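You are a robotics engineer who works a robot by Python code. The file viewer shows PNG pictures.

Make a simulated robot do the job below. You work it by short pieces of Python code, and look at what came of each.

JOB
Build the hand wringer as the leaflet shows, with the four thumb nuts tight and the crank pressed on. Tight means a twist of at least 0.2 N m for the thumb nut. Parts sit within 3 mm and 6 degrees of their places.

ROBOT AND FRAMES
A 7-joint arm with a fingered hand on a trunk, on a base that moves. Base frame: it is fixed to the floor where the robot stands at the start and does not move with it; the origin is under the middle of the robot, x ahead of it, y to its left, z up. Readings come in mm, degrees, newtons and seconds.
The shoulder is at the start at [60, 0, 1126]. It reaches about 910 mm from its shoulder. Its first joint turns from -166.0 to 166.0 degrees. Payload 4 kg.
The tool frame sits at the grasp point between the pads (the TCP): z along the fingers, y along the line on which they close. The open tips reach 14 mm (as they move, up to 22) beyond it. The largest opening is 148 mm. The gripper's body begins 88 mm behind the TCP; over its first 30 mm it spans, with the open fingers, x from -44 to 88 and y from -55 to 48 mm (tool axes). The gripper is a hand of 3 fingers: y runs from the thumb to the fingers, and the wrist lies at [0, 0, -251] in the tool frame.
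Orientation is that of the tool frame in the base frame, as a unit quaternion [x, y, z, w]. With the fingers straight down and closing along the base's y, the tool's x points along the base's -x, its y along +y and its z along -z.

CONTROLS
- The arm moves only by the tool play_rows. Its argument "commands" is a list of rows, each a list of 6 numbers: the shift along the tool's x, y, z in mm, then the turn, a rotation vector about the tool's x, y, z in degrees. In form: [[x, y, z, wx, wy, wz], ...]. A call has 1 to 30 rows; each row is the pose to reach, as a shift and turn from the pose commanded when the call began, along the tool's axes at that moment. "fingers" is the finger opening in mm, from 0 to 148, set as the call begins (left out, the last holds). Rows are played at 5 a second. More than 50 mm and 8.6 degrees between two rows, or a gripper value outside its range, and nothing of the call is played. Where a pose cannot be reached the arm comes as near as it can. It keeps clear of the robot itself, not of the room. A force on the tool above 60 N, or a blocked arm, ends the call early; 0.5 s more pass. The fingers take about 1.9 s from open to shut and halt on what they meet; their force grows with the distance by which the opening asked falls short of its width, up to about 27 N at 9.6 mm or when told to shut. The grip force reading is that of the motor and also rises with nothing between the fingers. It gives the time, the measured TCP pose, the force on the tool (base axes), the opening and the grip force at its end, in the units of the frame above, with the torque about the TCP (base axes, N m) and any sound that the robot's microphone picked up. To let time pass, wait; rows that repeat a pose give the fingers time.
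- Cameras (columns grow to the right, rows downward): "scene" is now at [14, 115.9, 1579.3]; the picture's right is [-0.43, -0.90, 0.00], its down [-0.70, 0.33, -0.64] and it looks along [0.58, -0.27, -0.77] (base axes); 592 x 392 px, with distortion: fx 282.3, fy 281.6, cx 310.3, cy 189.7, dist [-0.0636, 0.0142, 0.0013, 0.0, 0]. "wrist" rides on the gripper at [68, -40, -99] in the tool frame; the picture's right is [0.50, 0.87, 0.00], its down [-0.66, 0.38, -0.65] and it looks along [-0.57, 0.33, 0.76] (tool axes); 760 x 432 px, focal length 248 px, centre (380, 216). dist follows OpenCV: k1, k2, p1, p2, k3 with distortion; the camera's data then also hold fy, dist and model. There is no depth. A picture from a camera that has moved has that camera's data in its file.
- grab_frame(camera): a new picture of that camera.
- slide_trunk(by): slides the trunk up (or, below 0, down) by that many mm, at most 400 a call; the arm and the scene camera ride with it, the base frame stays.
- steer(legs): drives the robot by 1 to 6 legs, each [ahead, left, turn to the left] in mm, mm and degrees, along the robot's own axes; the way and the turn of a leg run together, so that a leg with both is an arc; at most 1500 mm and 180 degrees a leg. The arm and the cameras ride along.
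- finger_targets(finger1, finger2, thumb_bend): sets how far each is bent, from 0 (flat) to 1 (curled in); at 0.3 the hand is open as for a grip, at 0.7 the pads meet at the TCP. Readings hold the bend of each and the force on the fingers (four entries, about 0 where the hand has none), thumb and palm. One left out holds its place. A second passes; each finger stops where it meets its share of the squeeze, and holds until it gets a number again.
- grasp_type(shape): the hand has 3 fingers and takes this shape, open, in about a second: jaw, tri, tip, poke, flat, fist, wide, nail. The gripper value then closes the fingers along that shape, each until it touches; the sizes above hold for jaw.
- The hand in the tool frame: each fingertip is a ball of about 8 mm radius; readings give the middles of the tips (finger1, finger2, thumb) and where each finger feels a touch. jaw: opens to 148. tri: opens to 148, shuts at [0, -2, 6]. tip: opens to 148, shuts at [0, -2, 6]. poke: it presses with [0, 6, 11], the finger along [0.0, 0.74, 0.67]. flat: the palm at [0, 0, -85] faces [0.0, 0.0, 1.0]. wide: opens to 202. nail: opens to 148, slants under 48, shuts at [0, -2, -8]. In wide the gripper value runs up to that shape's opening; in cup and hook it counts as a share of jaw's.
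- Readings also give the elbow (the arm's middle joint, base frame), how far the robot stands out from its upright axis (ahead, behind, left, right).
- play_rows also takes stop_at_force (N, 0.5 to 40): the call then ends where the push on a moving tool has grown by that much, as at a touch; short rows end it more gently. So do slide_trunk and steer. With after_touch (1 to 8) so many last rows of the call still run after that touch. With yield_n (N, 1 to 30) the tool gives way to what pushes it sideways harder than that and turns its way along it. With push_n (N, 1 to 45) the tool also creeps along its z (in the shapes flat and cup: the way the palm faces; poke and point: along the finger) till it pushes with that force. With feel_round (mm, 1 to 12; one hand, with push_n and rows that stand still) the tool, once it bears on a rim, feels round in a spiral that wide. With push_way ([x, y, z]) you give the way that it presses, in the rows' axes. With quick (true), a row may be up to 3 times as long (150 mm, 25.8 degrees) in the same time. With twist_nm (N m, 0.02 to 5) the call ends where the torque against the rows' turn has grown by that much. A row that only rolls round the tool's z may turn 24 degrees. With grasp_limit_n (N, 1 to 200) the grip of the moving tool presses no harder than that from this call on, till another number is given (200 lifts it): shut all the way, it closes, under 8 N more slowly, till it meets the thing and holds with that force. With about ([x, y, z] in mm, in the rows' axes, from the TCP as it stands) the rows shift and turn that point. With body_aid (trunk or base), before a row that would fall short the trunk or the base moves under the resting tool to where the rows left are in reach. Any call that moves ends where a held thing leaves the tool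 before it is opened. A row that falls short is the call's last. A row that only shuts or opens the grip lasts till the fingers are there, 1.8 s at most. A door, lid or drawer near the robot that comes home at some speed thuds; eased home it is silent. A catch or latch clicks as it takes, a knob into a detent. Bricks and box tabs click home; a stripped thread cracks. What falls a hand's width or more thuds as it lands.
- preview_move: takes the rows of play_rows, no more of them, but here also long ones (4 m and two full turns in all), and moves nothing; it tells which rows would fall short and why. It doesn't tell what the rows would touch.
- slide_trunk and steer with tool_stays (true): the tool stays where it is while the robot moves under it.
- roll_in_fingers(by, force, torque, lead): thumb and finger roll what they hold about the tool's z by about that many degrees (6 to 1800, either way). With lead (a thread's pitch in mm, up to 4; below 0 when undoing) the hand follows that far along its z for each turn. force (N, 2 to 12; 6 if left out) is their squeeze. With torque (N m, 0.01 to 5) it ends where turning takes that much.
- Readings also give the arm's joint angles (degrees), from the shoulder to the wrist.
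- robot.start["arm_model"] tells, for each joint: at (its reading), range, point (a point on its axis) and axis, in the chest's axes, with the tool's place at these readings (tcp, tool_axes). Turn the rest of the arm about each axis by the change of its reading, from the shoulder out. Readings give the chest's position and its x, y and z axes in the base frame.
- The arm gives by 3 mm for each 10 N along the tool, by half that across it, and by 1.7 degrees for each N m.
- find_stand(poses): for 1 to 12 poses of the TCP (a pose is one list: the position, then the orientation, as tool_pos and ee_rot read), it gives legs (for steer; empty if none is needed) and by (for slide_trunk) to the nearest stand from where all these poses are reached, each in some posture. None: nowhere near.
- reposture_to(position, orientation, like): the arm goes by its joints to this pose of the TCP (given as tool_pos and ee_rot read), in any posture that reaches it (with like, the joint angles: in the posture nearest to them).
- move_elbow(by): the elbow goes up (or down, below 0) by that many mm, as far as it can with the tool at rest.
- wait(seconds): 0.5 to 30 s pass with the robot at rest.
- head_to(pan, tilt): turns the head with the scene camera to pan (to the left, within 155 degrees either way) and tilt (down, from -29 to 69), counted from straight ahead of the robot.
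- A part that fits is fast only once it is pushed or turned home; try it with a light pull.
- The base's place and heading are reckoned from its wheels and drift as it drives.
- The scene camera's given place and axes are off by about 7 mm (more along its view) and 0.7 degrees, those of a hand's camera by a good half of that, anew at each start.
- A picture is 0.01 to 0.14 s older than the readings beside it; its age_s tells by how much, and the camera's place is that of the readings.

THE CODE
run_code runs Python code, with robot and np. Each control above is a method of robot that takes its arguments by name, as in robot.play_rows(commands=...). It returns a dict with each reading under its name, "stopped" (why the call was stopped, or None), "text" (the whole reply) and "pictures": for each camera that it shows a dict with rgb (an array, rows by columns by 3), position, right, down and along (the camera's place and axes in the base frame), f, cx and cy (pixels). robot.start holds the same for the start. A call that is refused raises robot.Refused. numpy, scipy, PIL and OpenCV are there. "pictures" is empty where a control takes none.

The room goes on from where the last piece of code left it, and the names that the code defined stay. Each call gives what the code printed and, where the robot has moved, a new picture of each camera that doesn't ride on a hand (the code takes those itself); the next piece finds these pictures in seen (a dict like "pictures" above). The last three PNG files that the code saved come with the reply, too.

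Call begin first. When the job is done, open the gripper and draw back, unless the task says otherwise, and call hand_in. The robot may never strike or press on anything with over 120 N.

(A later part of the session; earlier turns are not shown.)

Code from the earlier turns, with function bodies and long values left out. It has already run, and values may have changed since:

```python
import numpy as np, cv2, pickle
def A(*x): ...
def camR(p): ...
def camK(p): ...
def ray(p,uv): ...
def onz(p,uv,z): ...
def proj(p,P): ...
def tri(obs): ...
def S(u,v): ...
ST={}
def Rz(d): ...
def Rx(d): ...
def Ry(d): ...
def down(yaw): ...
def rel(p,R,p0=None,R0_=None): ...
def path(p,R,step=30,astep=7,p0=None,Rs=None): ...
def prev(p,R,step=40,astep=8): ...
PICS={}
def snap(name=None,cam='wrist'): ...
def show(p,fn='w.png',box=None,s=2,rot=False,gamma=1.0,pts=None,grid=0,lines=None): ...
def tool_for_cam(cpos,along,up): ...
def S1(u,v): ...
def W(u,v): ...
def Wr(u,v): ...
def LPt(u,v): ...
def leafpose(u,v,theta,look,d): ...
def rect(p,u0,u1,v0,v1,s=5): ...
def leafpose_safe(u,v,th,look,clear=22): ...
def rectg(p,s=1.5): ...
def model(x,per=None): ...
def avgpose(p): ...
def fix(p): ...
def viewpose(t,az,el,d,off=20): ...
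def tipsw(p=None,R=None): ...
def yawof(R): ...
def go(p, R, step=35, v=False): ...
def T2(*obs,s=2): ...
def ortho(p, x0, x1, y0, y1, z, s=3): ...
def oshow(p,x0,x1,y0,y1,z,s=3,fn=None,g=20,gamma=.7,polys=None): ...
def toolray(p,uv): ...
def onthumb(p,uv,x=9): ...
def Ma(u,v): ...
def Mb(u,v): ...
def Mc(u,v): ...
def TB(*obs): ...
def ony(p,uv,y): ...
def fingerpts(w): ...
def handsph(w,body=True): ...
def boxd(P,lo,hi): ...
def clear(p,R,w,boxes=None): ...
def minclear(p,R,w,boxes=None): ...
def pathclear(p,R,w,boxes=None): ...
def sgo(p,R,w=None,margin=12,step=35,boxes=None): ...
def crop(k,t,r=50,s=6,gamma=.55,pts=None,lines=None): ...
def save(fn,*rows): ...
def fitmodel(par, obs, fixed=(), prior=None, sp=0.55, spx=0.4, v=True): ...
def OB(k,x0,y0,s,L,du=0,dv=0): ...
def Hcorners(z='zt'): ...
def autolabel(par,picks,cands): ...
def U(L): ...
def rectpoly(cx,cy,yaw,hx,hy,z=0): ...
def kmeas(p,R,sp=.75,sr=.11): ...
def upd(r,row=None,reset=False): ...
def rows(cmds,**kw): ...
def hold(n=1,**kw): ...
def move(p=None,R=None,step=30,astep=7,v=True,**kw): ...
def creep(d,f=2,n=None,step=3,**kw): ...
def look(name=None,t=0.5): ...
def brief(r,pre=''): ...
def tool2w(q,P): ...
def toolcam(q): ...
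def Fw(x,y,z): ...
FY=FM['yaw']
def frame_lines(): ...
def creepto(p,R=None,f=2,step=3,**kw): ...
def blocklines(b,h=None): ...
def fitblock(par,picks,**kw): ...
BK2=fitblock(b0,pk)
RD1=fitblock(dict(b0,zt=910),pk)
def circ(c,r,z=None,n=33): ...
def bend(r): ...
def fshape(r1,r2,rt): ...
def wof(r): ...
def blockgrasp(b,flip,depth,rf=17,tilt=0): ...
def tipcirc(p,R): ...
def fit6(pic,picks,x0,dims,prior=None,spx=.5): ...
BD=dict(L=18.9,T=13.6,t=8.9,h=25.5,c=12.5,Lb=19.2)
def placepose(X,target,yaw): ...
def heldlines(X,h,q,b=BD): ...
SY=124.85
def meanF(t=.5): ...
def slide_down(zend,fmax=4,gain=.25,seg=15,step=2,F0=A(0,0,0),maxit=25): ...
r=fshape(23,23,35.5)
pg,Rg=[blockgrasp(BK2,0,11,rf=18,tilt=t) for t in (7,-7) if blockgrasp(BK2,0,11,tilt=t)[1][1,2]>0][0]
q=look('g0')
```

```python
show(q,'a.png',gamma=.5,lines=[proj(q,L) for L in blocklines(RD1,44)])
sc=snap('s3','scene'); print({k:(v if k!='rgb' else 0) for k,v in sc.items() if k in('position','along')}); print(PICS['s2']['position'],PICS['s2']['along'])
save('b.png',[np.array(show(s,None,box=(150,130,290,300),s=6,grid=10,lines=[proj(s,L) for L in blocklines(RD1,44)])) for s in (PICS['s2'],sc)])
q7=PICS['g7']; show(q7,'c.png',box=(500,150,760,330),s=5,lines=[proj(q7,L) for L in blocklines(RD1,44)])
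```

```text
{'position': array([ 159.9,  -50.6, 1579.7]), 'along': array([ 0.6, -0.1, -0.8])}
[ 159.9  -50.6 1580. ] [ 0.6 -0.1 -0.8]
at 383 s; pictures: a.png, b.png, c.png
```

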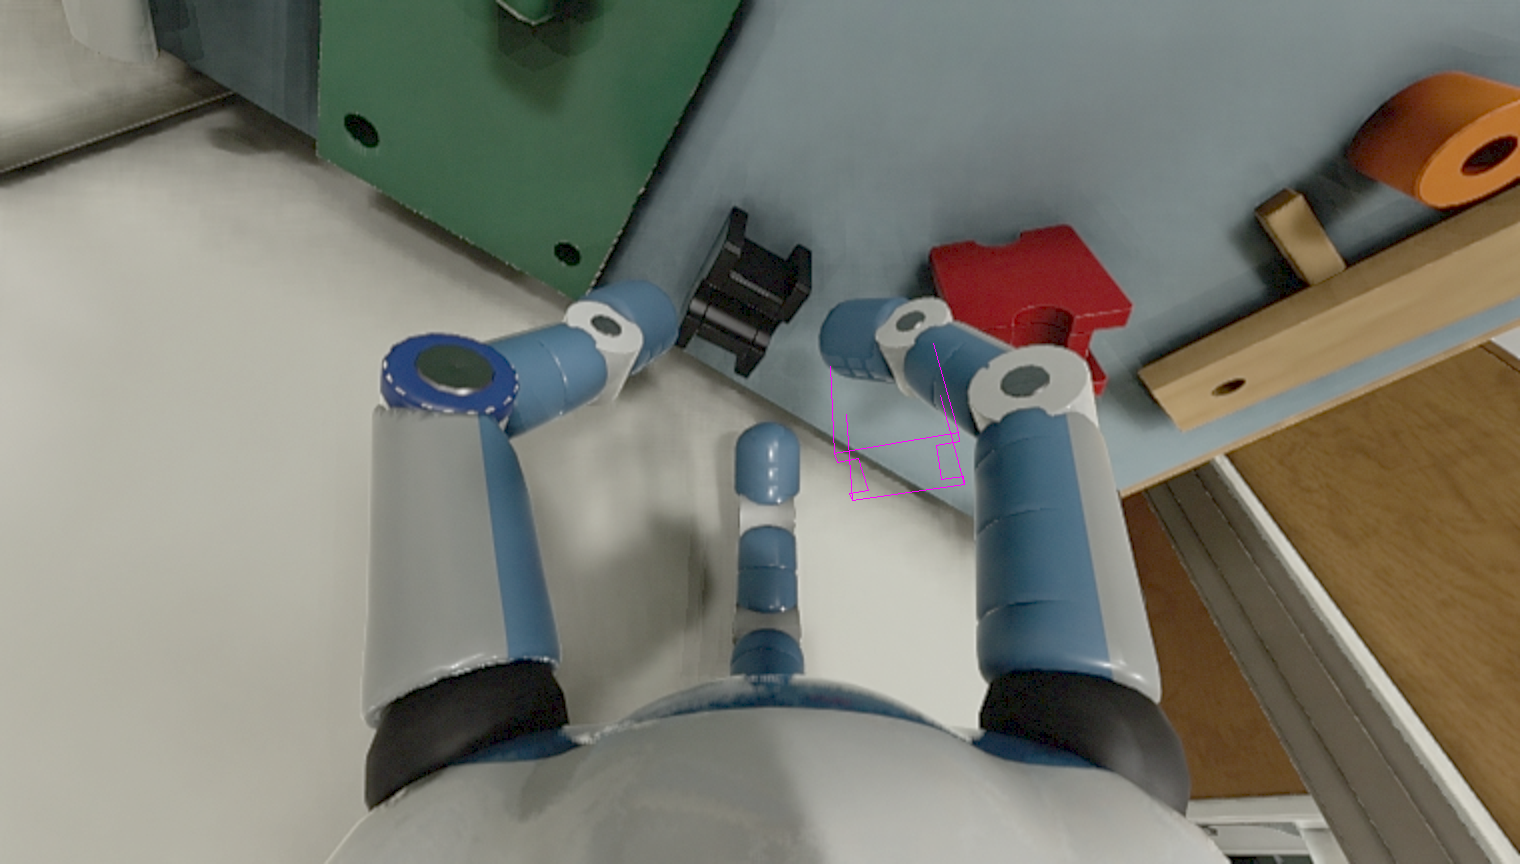

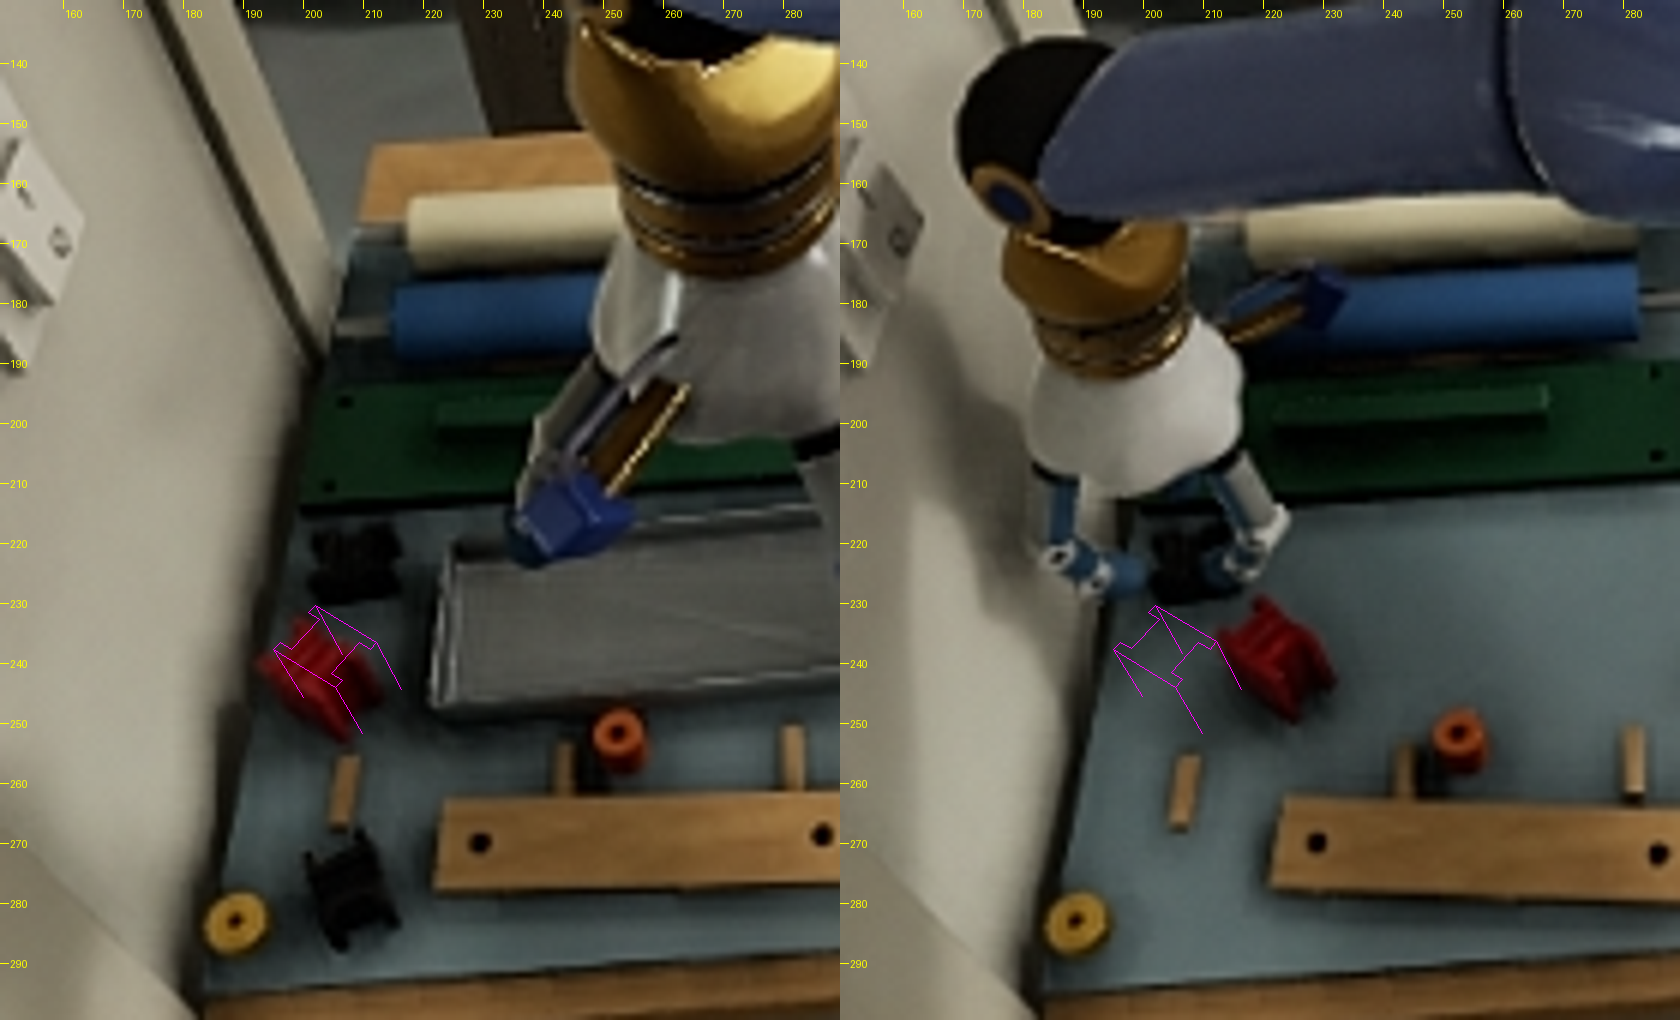

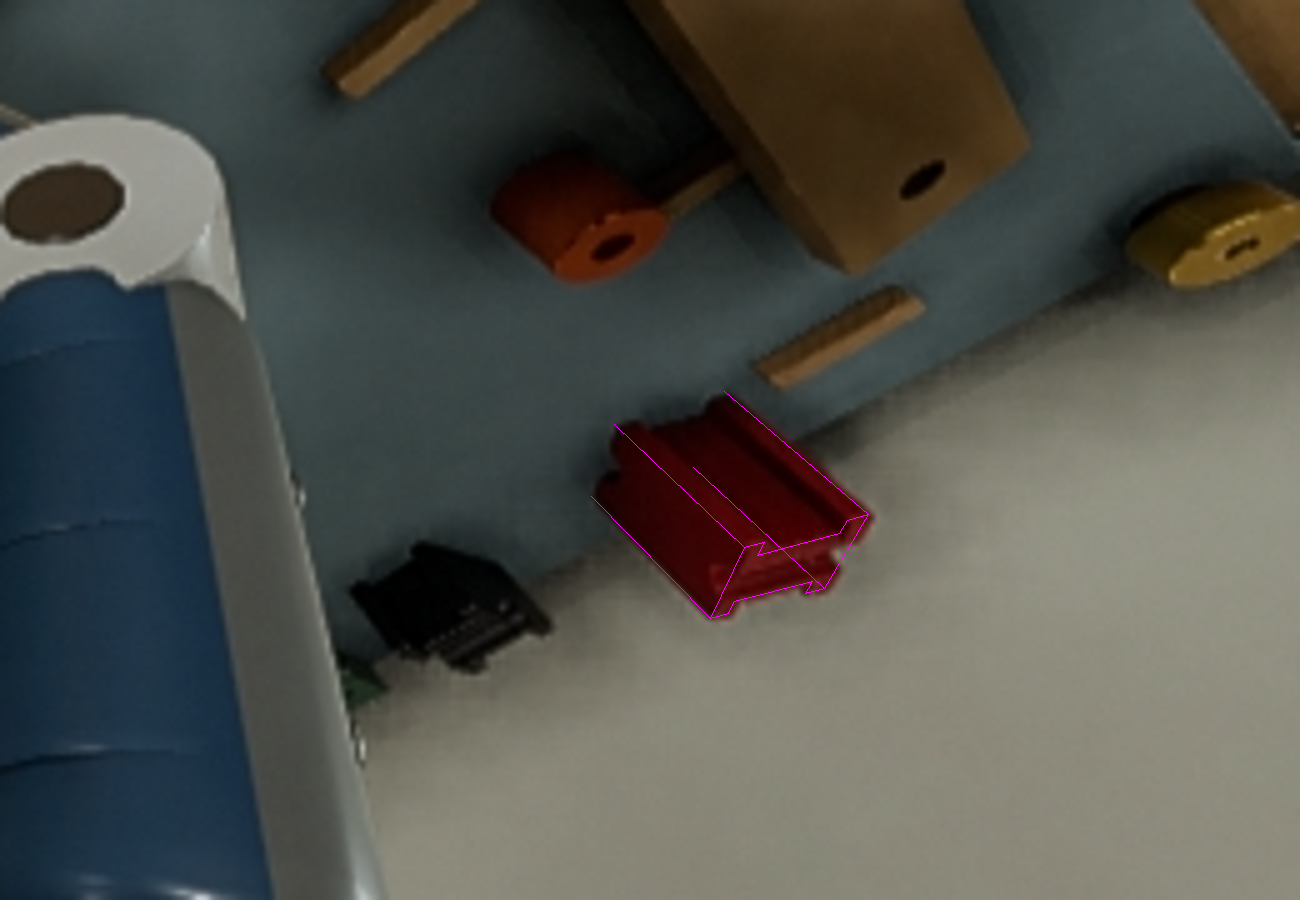

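```python
r=creepto(pg,Rg,2.5,2); brief(r)
assert not r['stopped']
r=fshape(10,10,28); r=upd(robot.wait(seconds=.6)); brief(r); print(r['fingertips'],r['bend'])
move(ST['p']+A(0,-4,50),step=8,v=False); move(ST['p']+A(0,-60,40),step=15,v=False)
move([610,40,960],down(0),step=20)
q=look('g2'); brief(ST['r']); print(ST['r']['fingertips'])
show(q,'a.png',box=(310,110,450,250),s=10,gamma=.4,grid=10)
```

```text
est [631.8 199.8 889.6] meas [633.5 199.6 890.6] yaw 95.6 z [-0.012, 0.122, -0.993] F [-0.3  0.2 -1. ] T [0.01, 0.02, 0.0] w 37.6 gf 0.0 ff [0.0, 0.0] [0.0, 0.0]
 est [632.1 200.  889.9] meas [632.9 200.5 891.2] yaw 95.7 z [-0.011, 0.122, -0.992] F [0.1 0.1 1.6] T [0.03, 0.02, 0.04] w 26.4 gf 9.9 ff [4.5, 5.0] [9.9, 0.0]
     touch: [[14.9, 5.5, 9.0], [-15.0, 5.7, 8.0], [0.1, -22.5, 5.3]]
[[14.0, 10.9, 9.1], [-15.8, 11.0, 9.8], [0.2, -28.8, 4.9]] [0.64, 0.63, 0.59]
 est [609.9  39.7 960.2] meas [609.8  39.6 960.3] yaw -0.1 z [0.002, -0.002, -1.0] F [ 0.  -0.5 -1.1] T [-0.04, -0.02, 0.0] w 26.5 gf 9.4 ff [4.7, 4.9] [9.3, 0.0]
     touch: [[14.0, 6.2, 8.9], [-15.8, 5.2, 7.2], [0.8, -21.5, 5.6]]
 est [608.8  40.5 960. ] meas [610.   39.6 960.1] yaw -0.1 z [0.001, -0.002, -1.0] F [-0.3 -0.4 -0.2] T [0.02, -0.02, 0.01] w 26.5 gf 9.6 ff [4.4, 4.9] [9.3, 0.0]
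     touch: [[13.8, 6.0, 9.1], [-14.5, 6.0, 7.5], [-0.4, -21.7, 5.6]]
[[14.1, 12.4, 9.8], [-15.8, 11.0, 9.8], [0.2, -28.8, 4.9]]
at 396 s; pictures: scene, a.png
```

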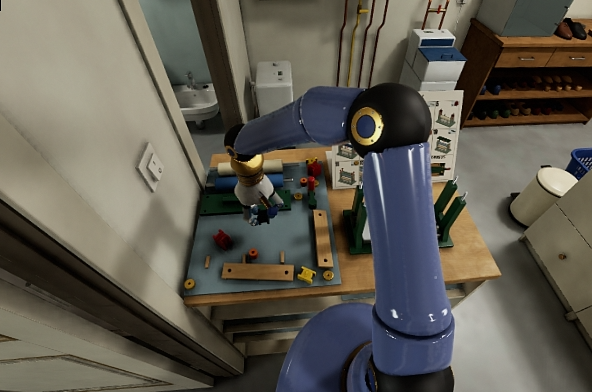

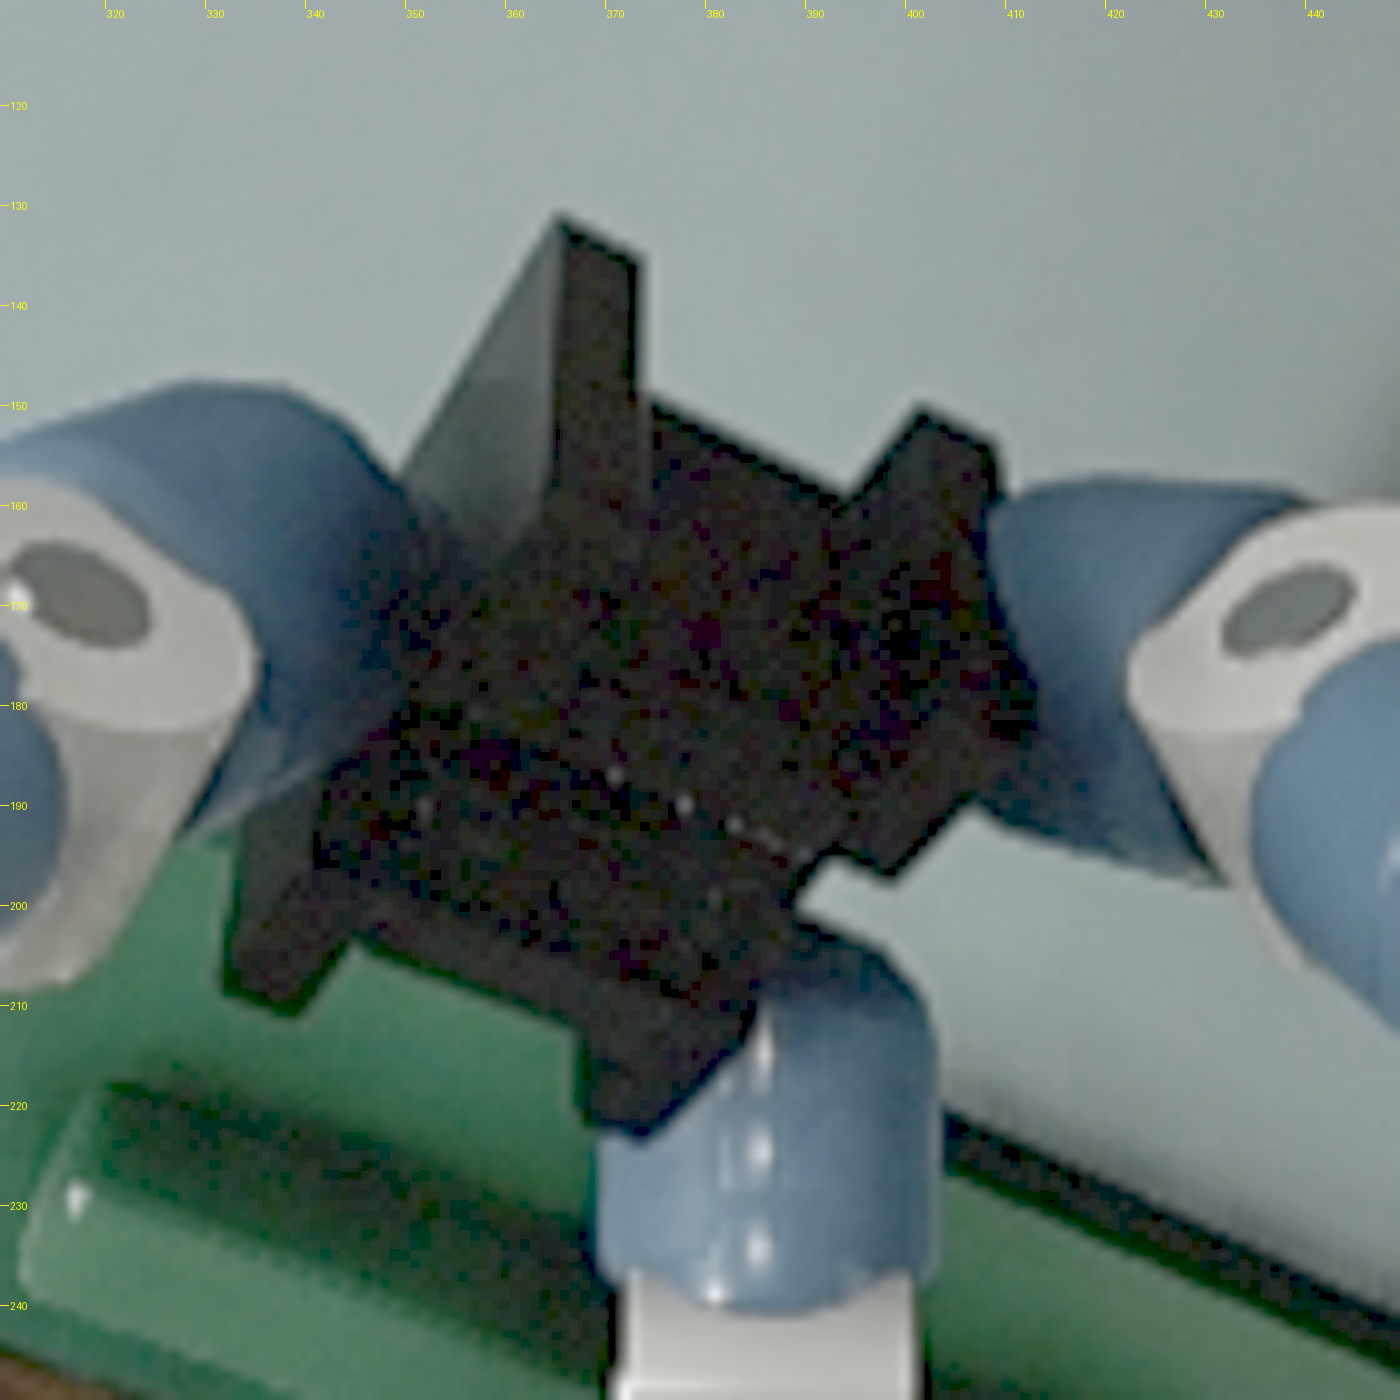

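```python
pk=OB('g2',310,110,10,[('-Lb,-T,-h',558,213),('-Lb,-t,-h',645,257),('-Lb,t,-h',920,403),('-Lb,T,-h',997,443),('-c,t,-h',843,500),('-L,-T,0',553,500),('L,-T,0',222,992),('L,-t,0',298,1020),('L,t,0',580,1122),('L,T,0',648,1142),('-7,T,0',895,886),('-L,T,0',1035,725)])
X=fit6(toolcam(PICS['g2']),pk,A(0,-8,3,-4,7,0),BD)
move([600,0,1110],down(0),step=20,v=False)
p,R=placepose(X,Fw(0,-SY,1110),FY); move(p,R,step=20,v=False)
p,R=placepose(X,Fw(0,-SY,1075),FY); move(p,R,step=10,v=False); look('g3')
p,R=placepose(X,Fw(0,-SY,1029+25.5+5),FY); r=creepto(p,R,2.5,2); brief(r); q=look('g4')
show(q,'a.png',box=(290,60,490,290),s=7,gamma=.5,grid=10,lines=[proj(q,L) for L in frame_lines()+heldlines(X,25.5,q)])
```

```text
pose [1.48, -7.4, 1.87, -4.2, 4.78, -1.36] sd [0.27, 0.17, 0.47, 0.49, 0.47, 0.33]
err [1.1 0.2 0.3 1.3 1.3 0.2 0.2 0.4 0.5 1.1 0.6 1. ]
 est [ 584.7 -467.7 1058.2] meas [ 585.  -469.5 1058.8] yaw 0.5 z [0.083, 0.074, -0.994] F [ 0.5 -0.8 -0.4] T [-0.01, 0.02, -0.02] w 26.4 gf 9.3 ff [4.3, 4.8] [9.3, 0.1]
     touch: [[14.2, 5.9, 9.1], [-14.5, 5.9, 7.5], [-0.3, -22.3, 5.4]]
at 407 s; pictures: scene, a.png
```

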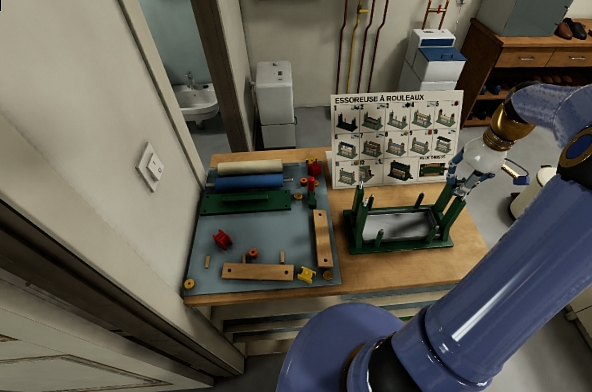

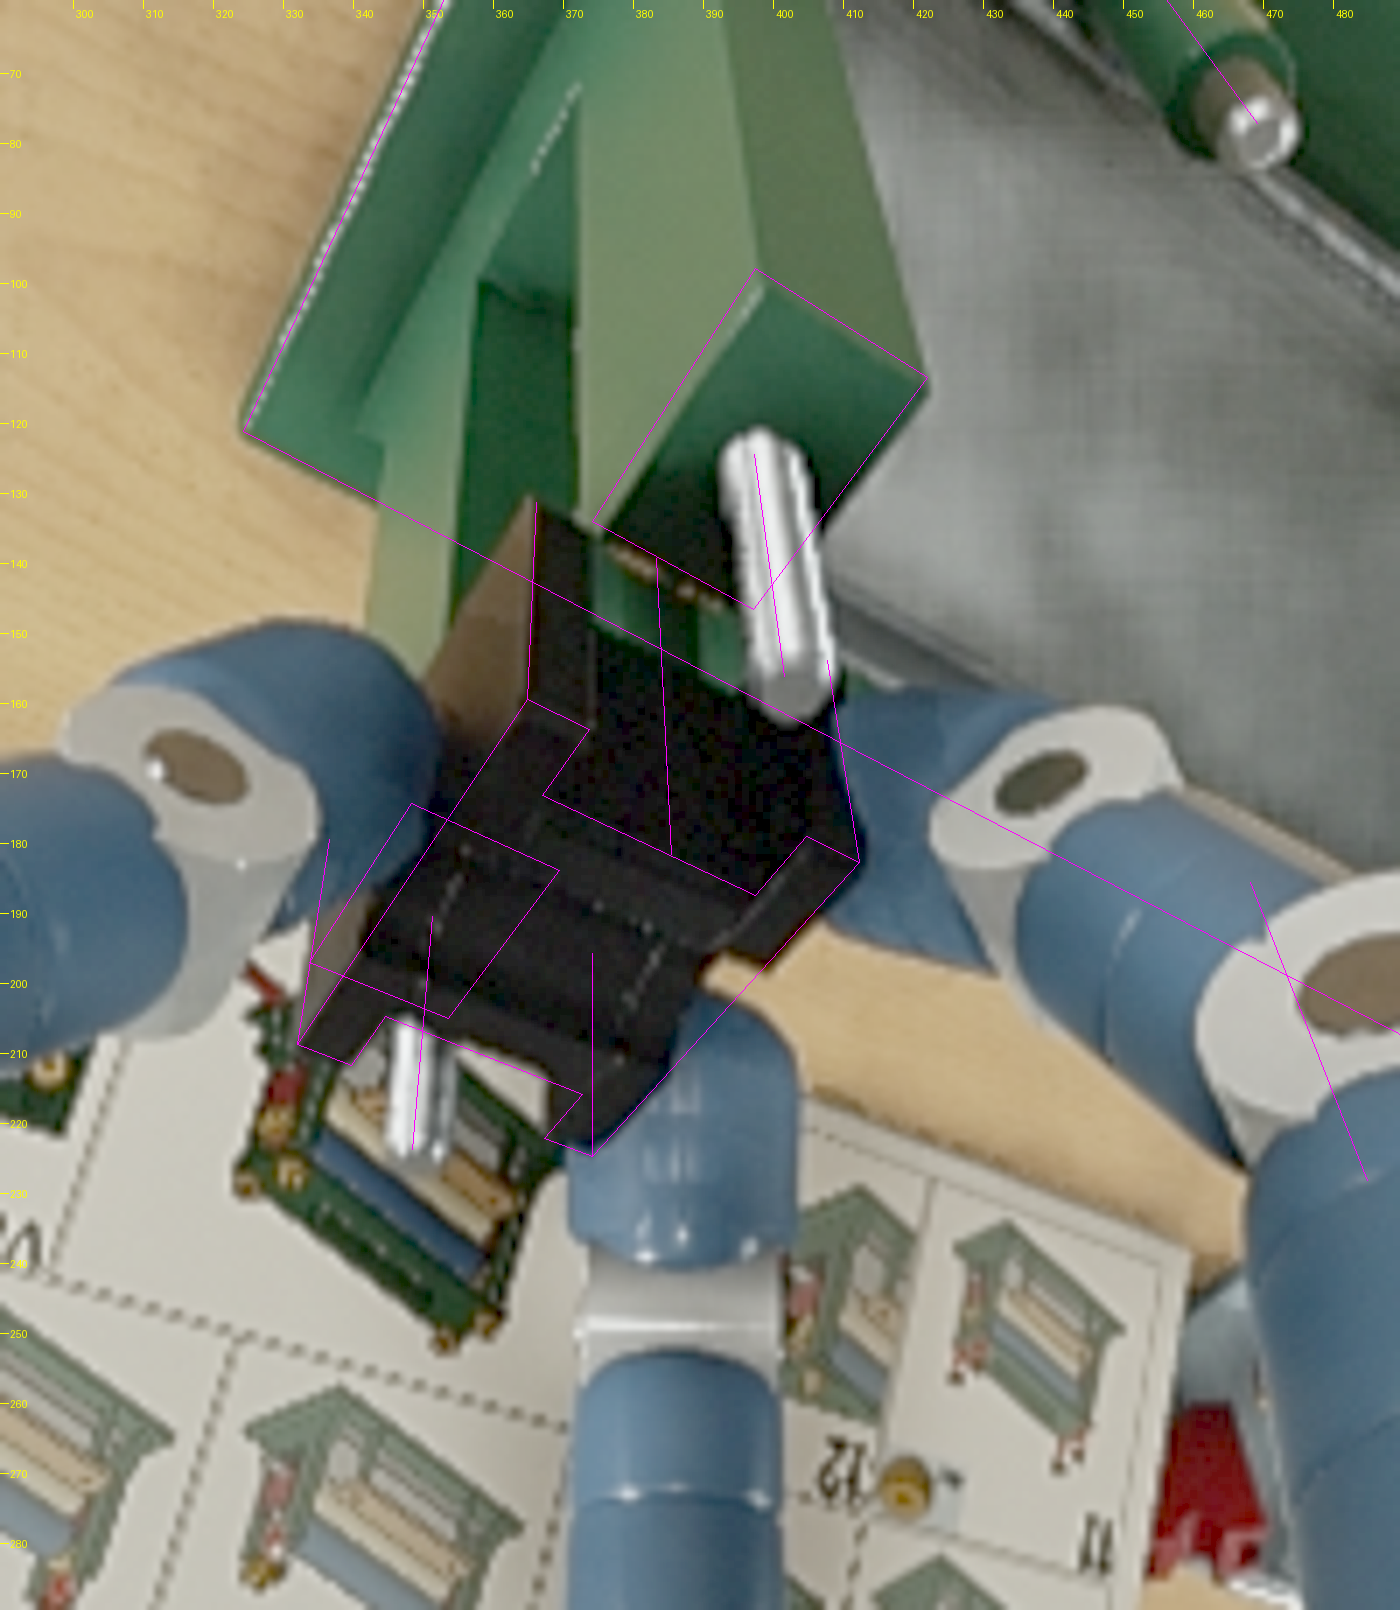

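```python
p,R=placepose(X,Fw(0.8,-SY+.4,1059),FY); move(p,R,v=False)
ok=slide_down(983,seg=12,step=1.5); brief(ST['r']); print(ok)
if ST['p'][2]<995:
    r=fshape(23,23,33); brief(r)
    q=look('g7'); show(q,'a.png',gamma=.5)
    r=creep([0,0,95],4,step=4); brief(r)
else: show(look(),'a.png',gamma=.5)
```

```text
z 1057.7 [ 585.1 -467.2] F [-0.2 -0.1 -0.4]
  z 1045.6 [ 585.4 -467.4] F [ 0.3  0.4 -0.5]
  z 1033.8 [ 585.4 -467.5] F [-0.2  0.1 -0.1]
  z 1021.9 [ 585.7 -467.5] F [0.3 0.2 0.1]
  z 1009.9 [ 585.7 -467.6] F [ 0.1  0.6 -0.4]
  z 997.8 [ 586.  -467.4] F [ 0.1  0.4 -0. ]
  z 985.9 [ 586.2 -467.4] F [-0.4  0.2  0.1]
  z 983.0 [ 586.1 -467.5] F [ 0.6 -0.1 -0.2]
 est [ 586.1 -467.5  983. ] meas [ 585.4 -468.   983.1] yaw 0.5 z [0.083, 0.076, -0.994] F [ 0.6 -0.1 -0.2] T [0.01, -0.02, 0.03] w 26.4 gf 8.9 ff [4.5, 4.8] [9.2, 0.1]
     touch: [[12.7, 5.3, 7.8], [-13.4, 5.8, 8.2], [0.3, -21.9, 6.0]]
True
 est [ 586.1 -467.5  983. ] meas [ 585.3 -468.   983.2] yaw 0.5 z [0.083, 0.076, -0.994] F [ 0.1  0.4 -0.1] T [0.03, 0.0, 0.0] w 35.8 gf 0.1 ff [0.1, 0.0] [0.0, 0.0]
 est [ 586.1 -467.3 1077.9] meas [ 587.1 -466.8 1077.5] yaw 0.5 z [0.083, 0.077, -0.994] F [ 0.2 -1.  -0.4] T [-0.02, 0.04, 0.03] w 36.0 gf 0.1 ff [0.1, 0.0] [0.1, 0.0]
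at 432 s; pictures: scene, a.png
```

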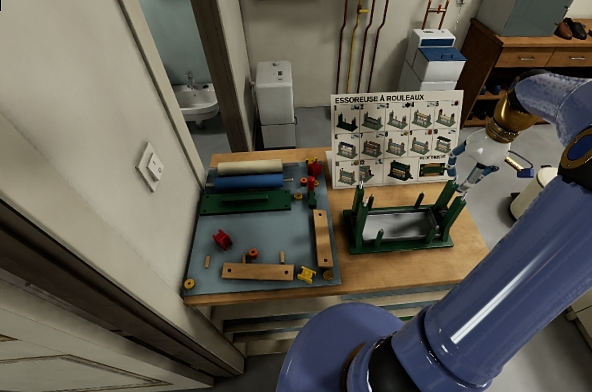

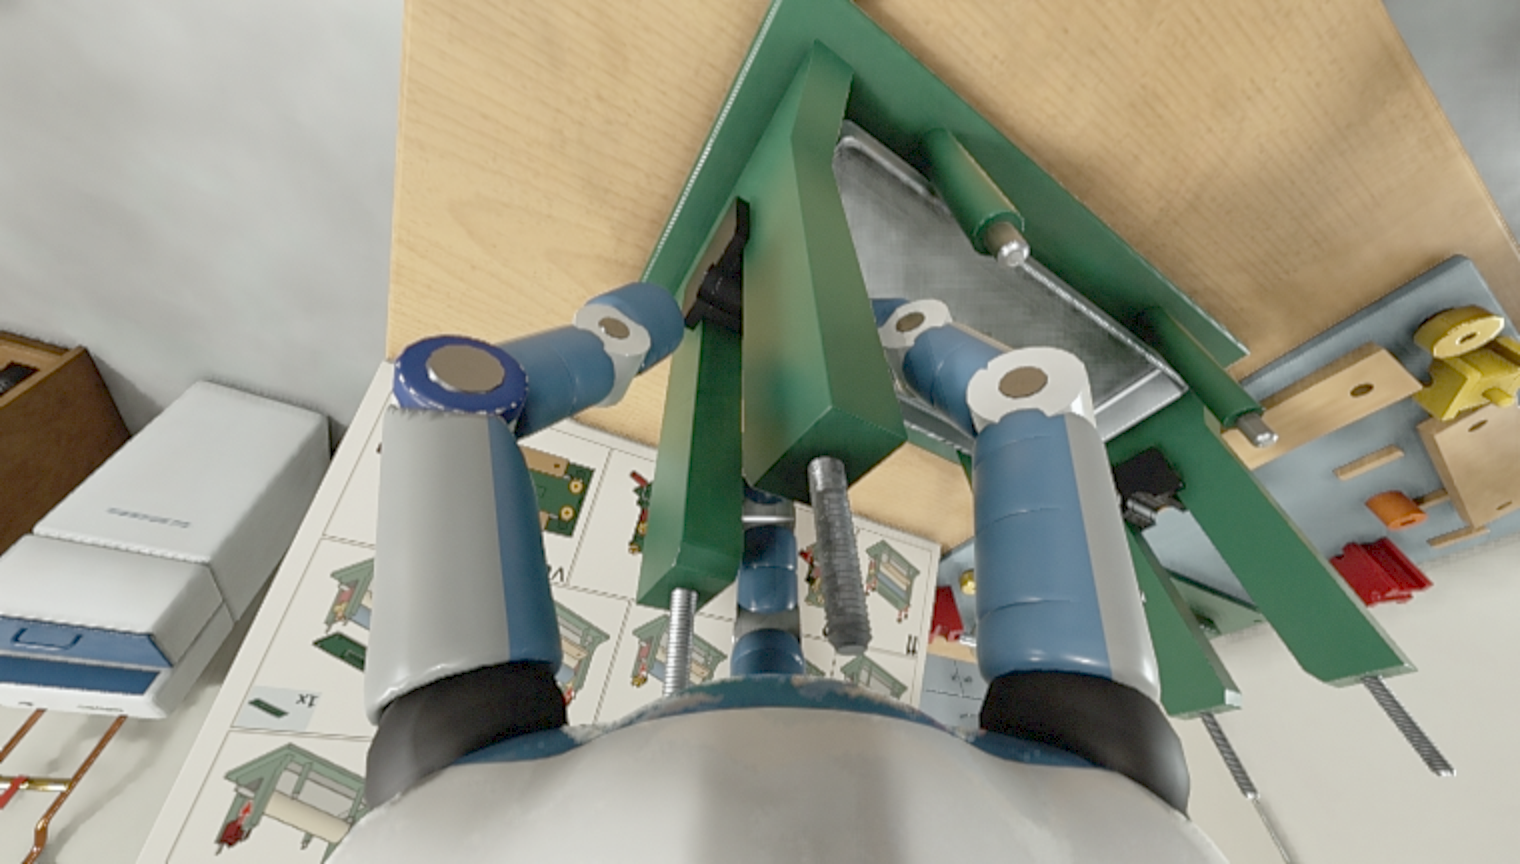

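```python
def seated(sgn,zt):
    c=Fw(0,sgn*SY,0); return dict(BD,cx=c[0],cy=c[1],yaw=FY,zt=zt)
move(ST['p']+A(0,0,30),v=False,fingers=90)
p,R=viewpose(Fw(0,-SY,950),-90,58,260,26); sgo(p+A(0,0,30),R); look('v0')
p,R=viewpose(Fw(0,SY,950),-90,58,260,26); sgo(p+A(0,0,30),R); look('v1')
save('a.png',[crop('v0',Fw(0,-SY,935),35,8,.5,lines=blocklines(seated(-1,939.5),26)),crop('v1',Fw(0,SY,935),35,8,.5,lines=blocklines(seated(1,939.5),26))])
for nm,t,az,el,d,off in [('ro0',[830,85,890],0,62,300,18),('ro1',[840,-85,890],0,58,230,22),('ro2',[830,-70,890],-60,70,230,22)]:
    p,R=viewpose(t,az,el,d,off); print(nm,p,minclear(p,R,90),prev(p,R)[:40])
```

```text
v0 origin 347 30 s 8
v1 origin 346 30 s 8
ro0 [ 777.4   85.3 1062.8] (104.6, 'wall') every row is in reach
fingertips at the 
ro1 [ 818.3  -84.7 1006.2] (47.6, 'leaflet') every row is in reach
fingertips at the 
ro2 [ 831.7  -72.4 1008.2] (34.3, 'leaflet') every row is in reach
fingertips at the
at 440 s; pictures: scene, a.png
```

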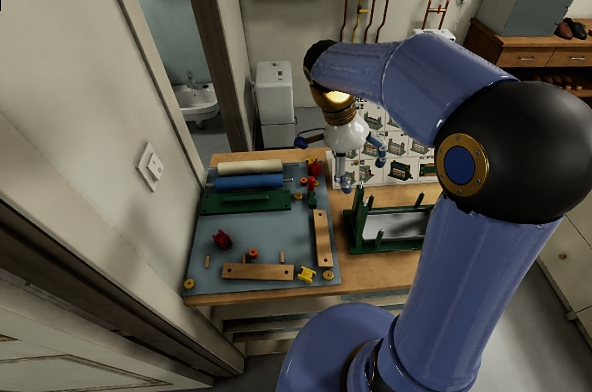

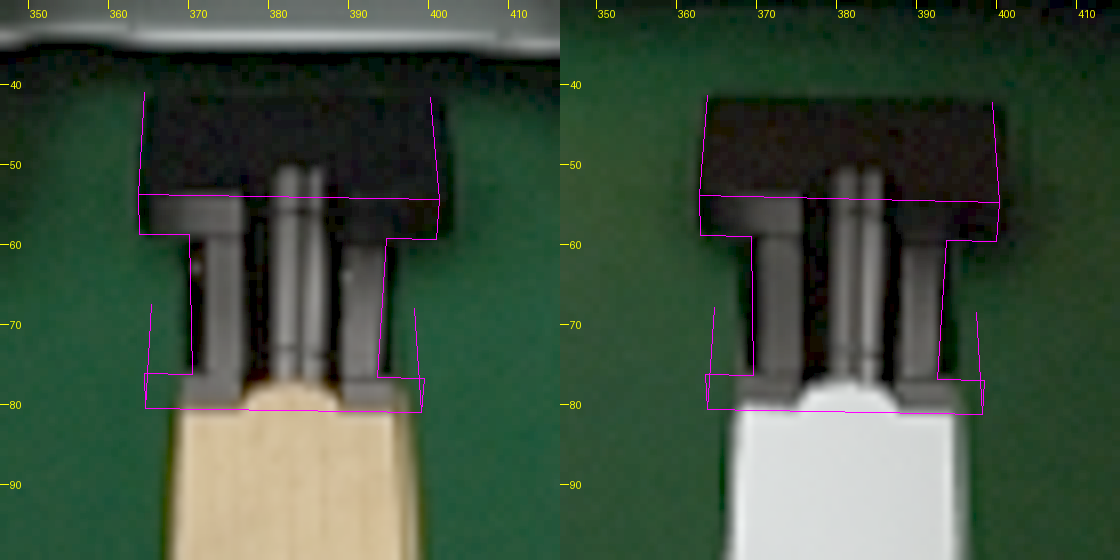

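```python
sgo([640,-60,1130],down(-60))
for nm,t,az,el,d,off in [('ro0',[830,85,890],0,62,300,18),('ro1',[840,-85,890],0,58,230,22),('ro2',[830,-70,890],-60,70,230,22)]:
    p,R=viewpose(t,az,el,d,off); sgo(p,R); look(nm)
show(PICS['ro0'],'a.png',box=(160,20,600,200),s=4,grid=10,gamma=.7)
show(PICS['ro1'],'b.png',box=(260,0,560,190),s=6,grid=10,gamma=.6)
show(PICS['ro2'],'c.png',box=(240,0,540,220),s=6,grid=10,gamma=.6)
```

```text
at 449 s; pictures: scene, a.png, b.png, c.png
```

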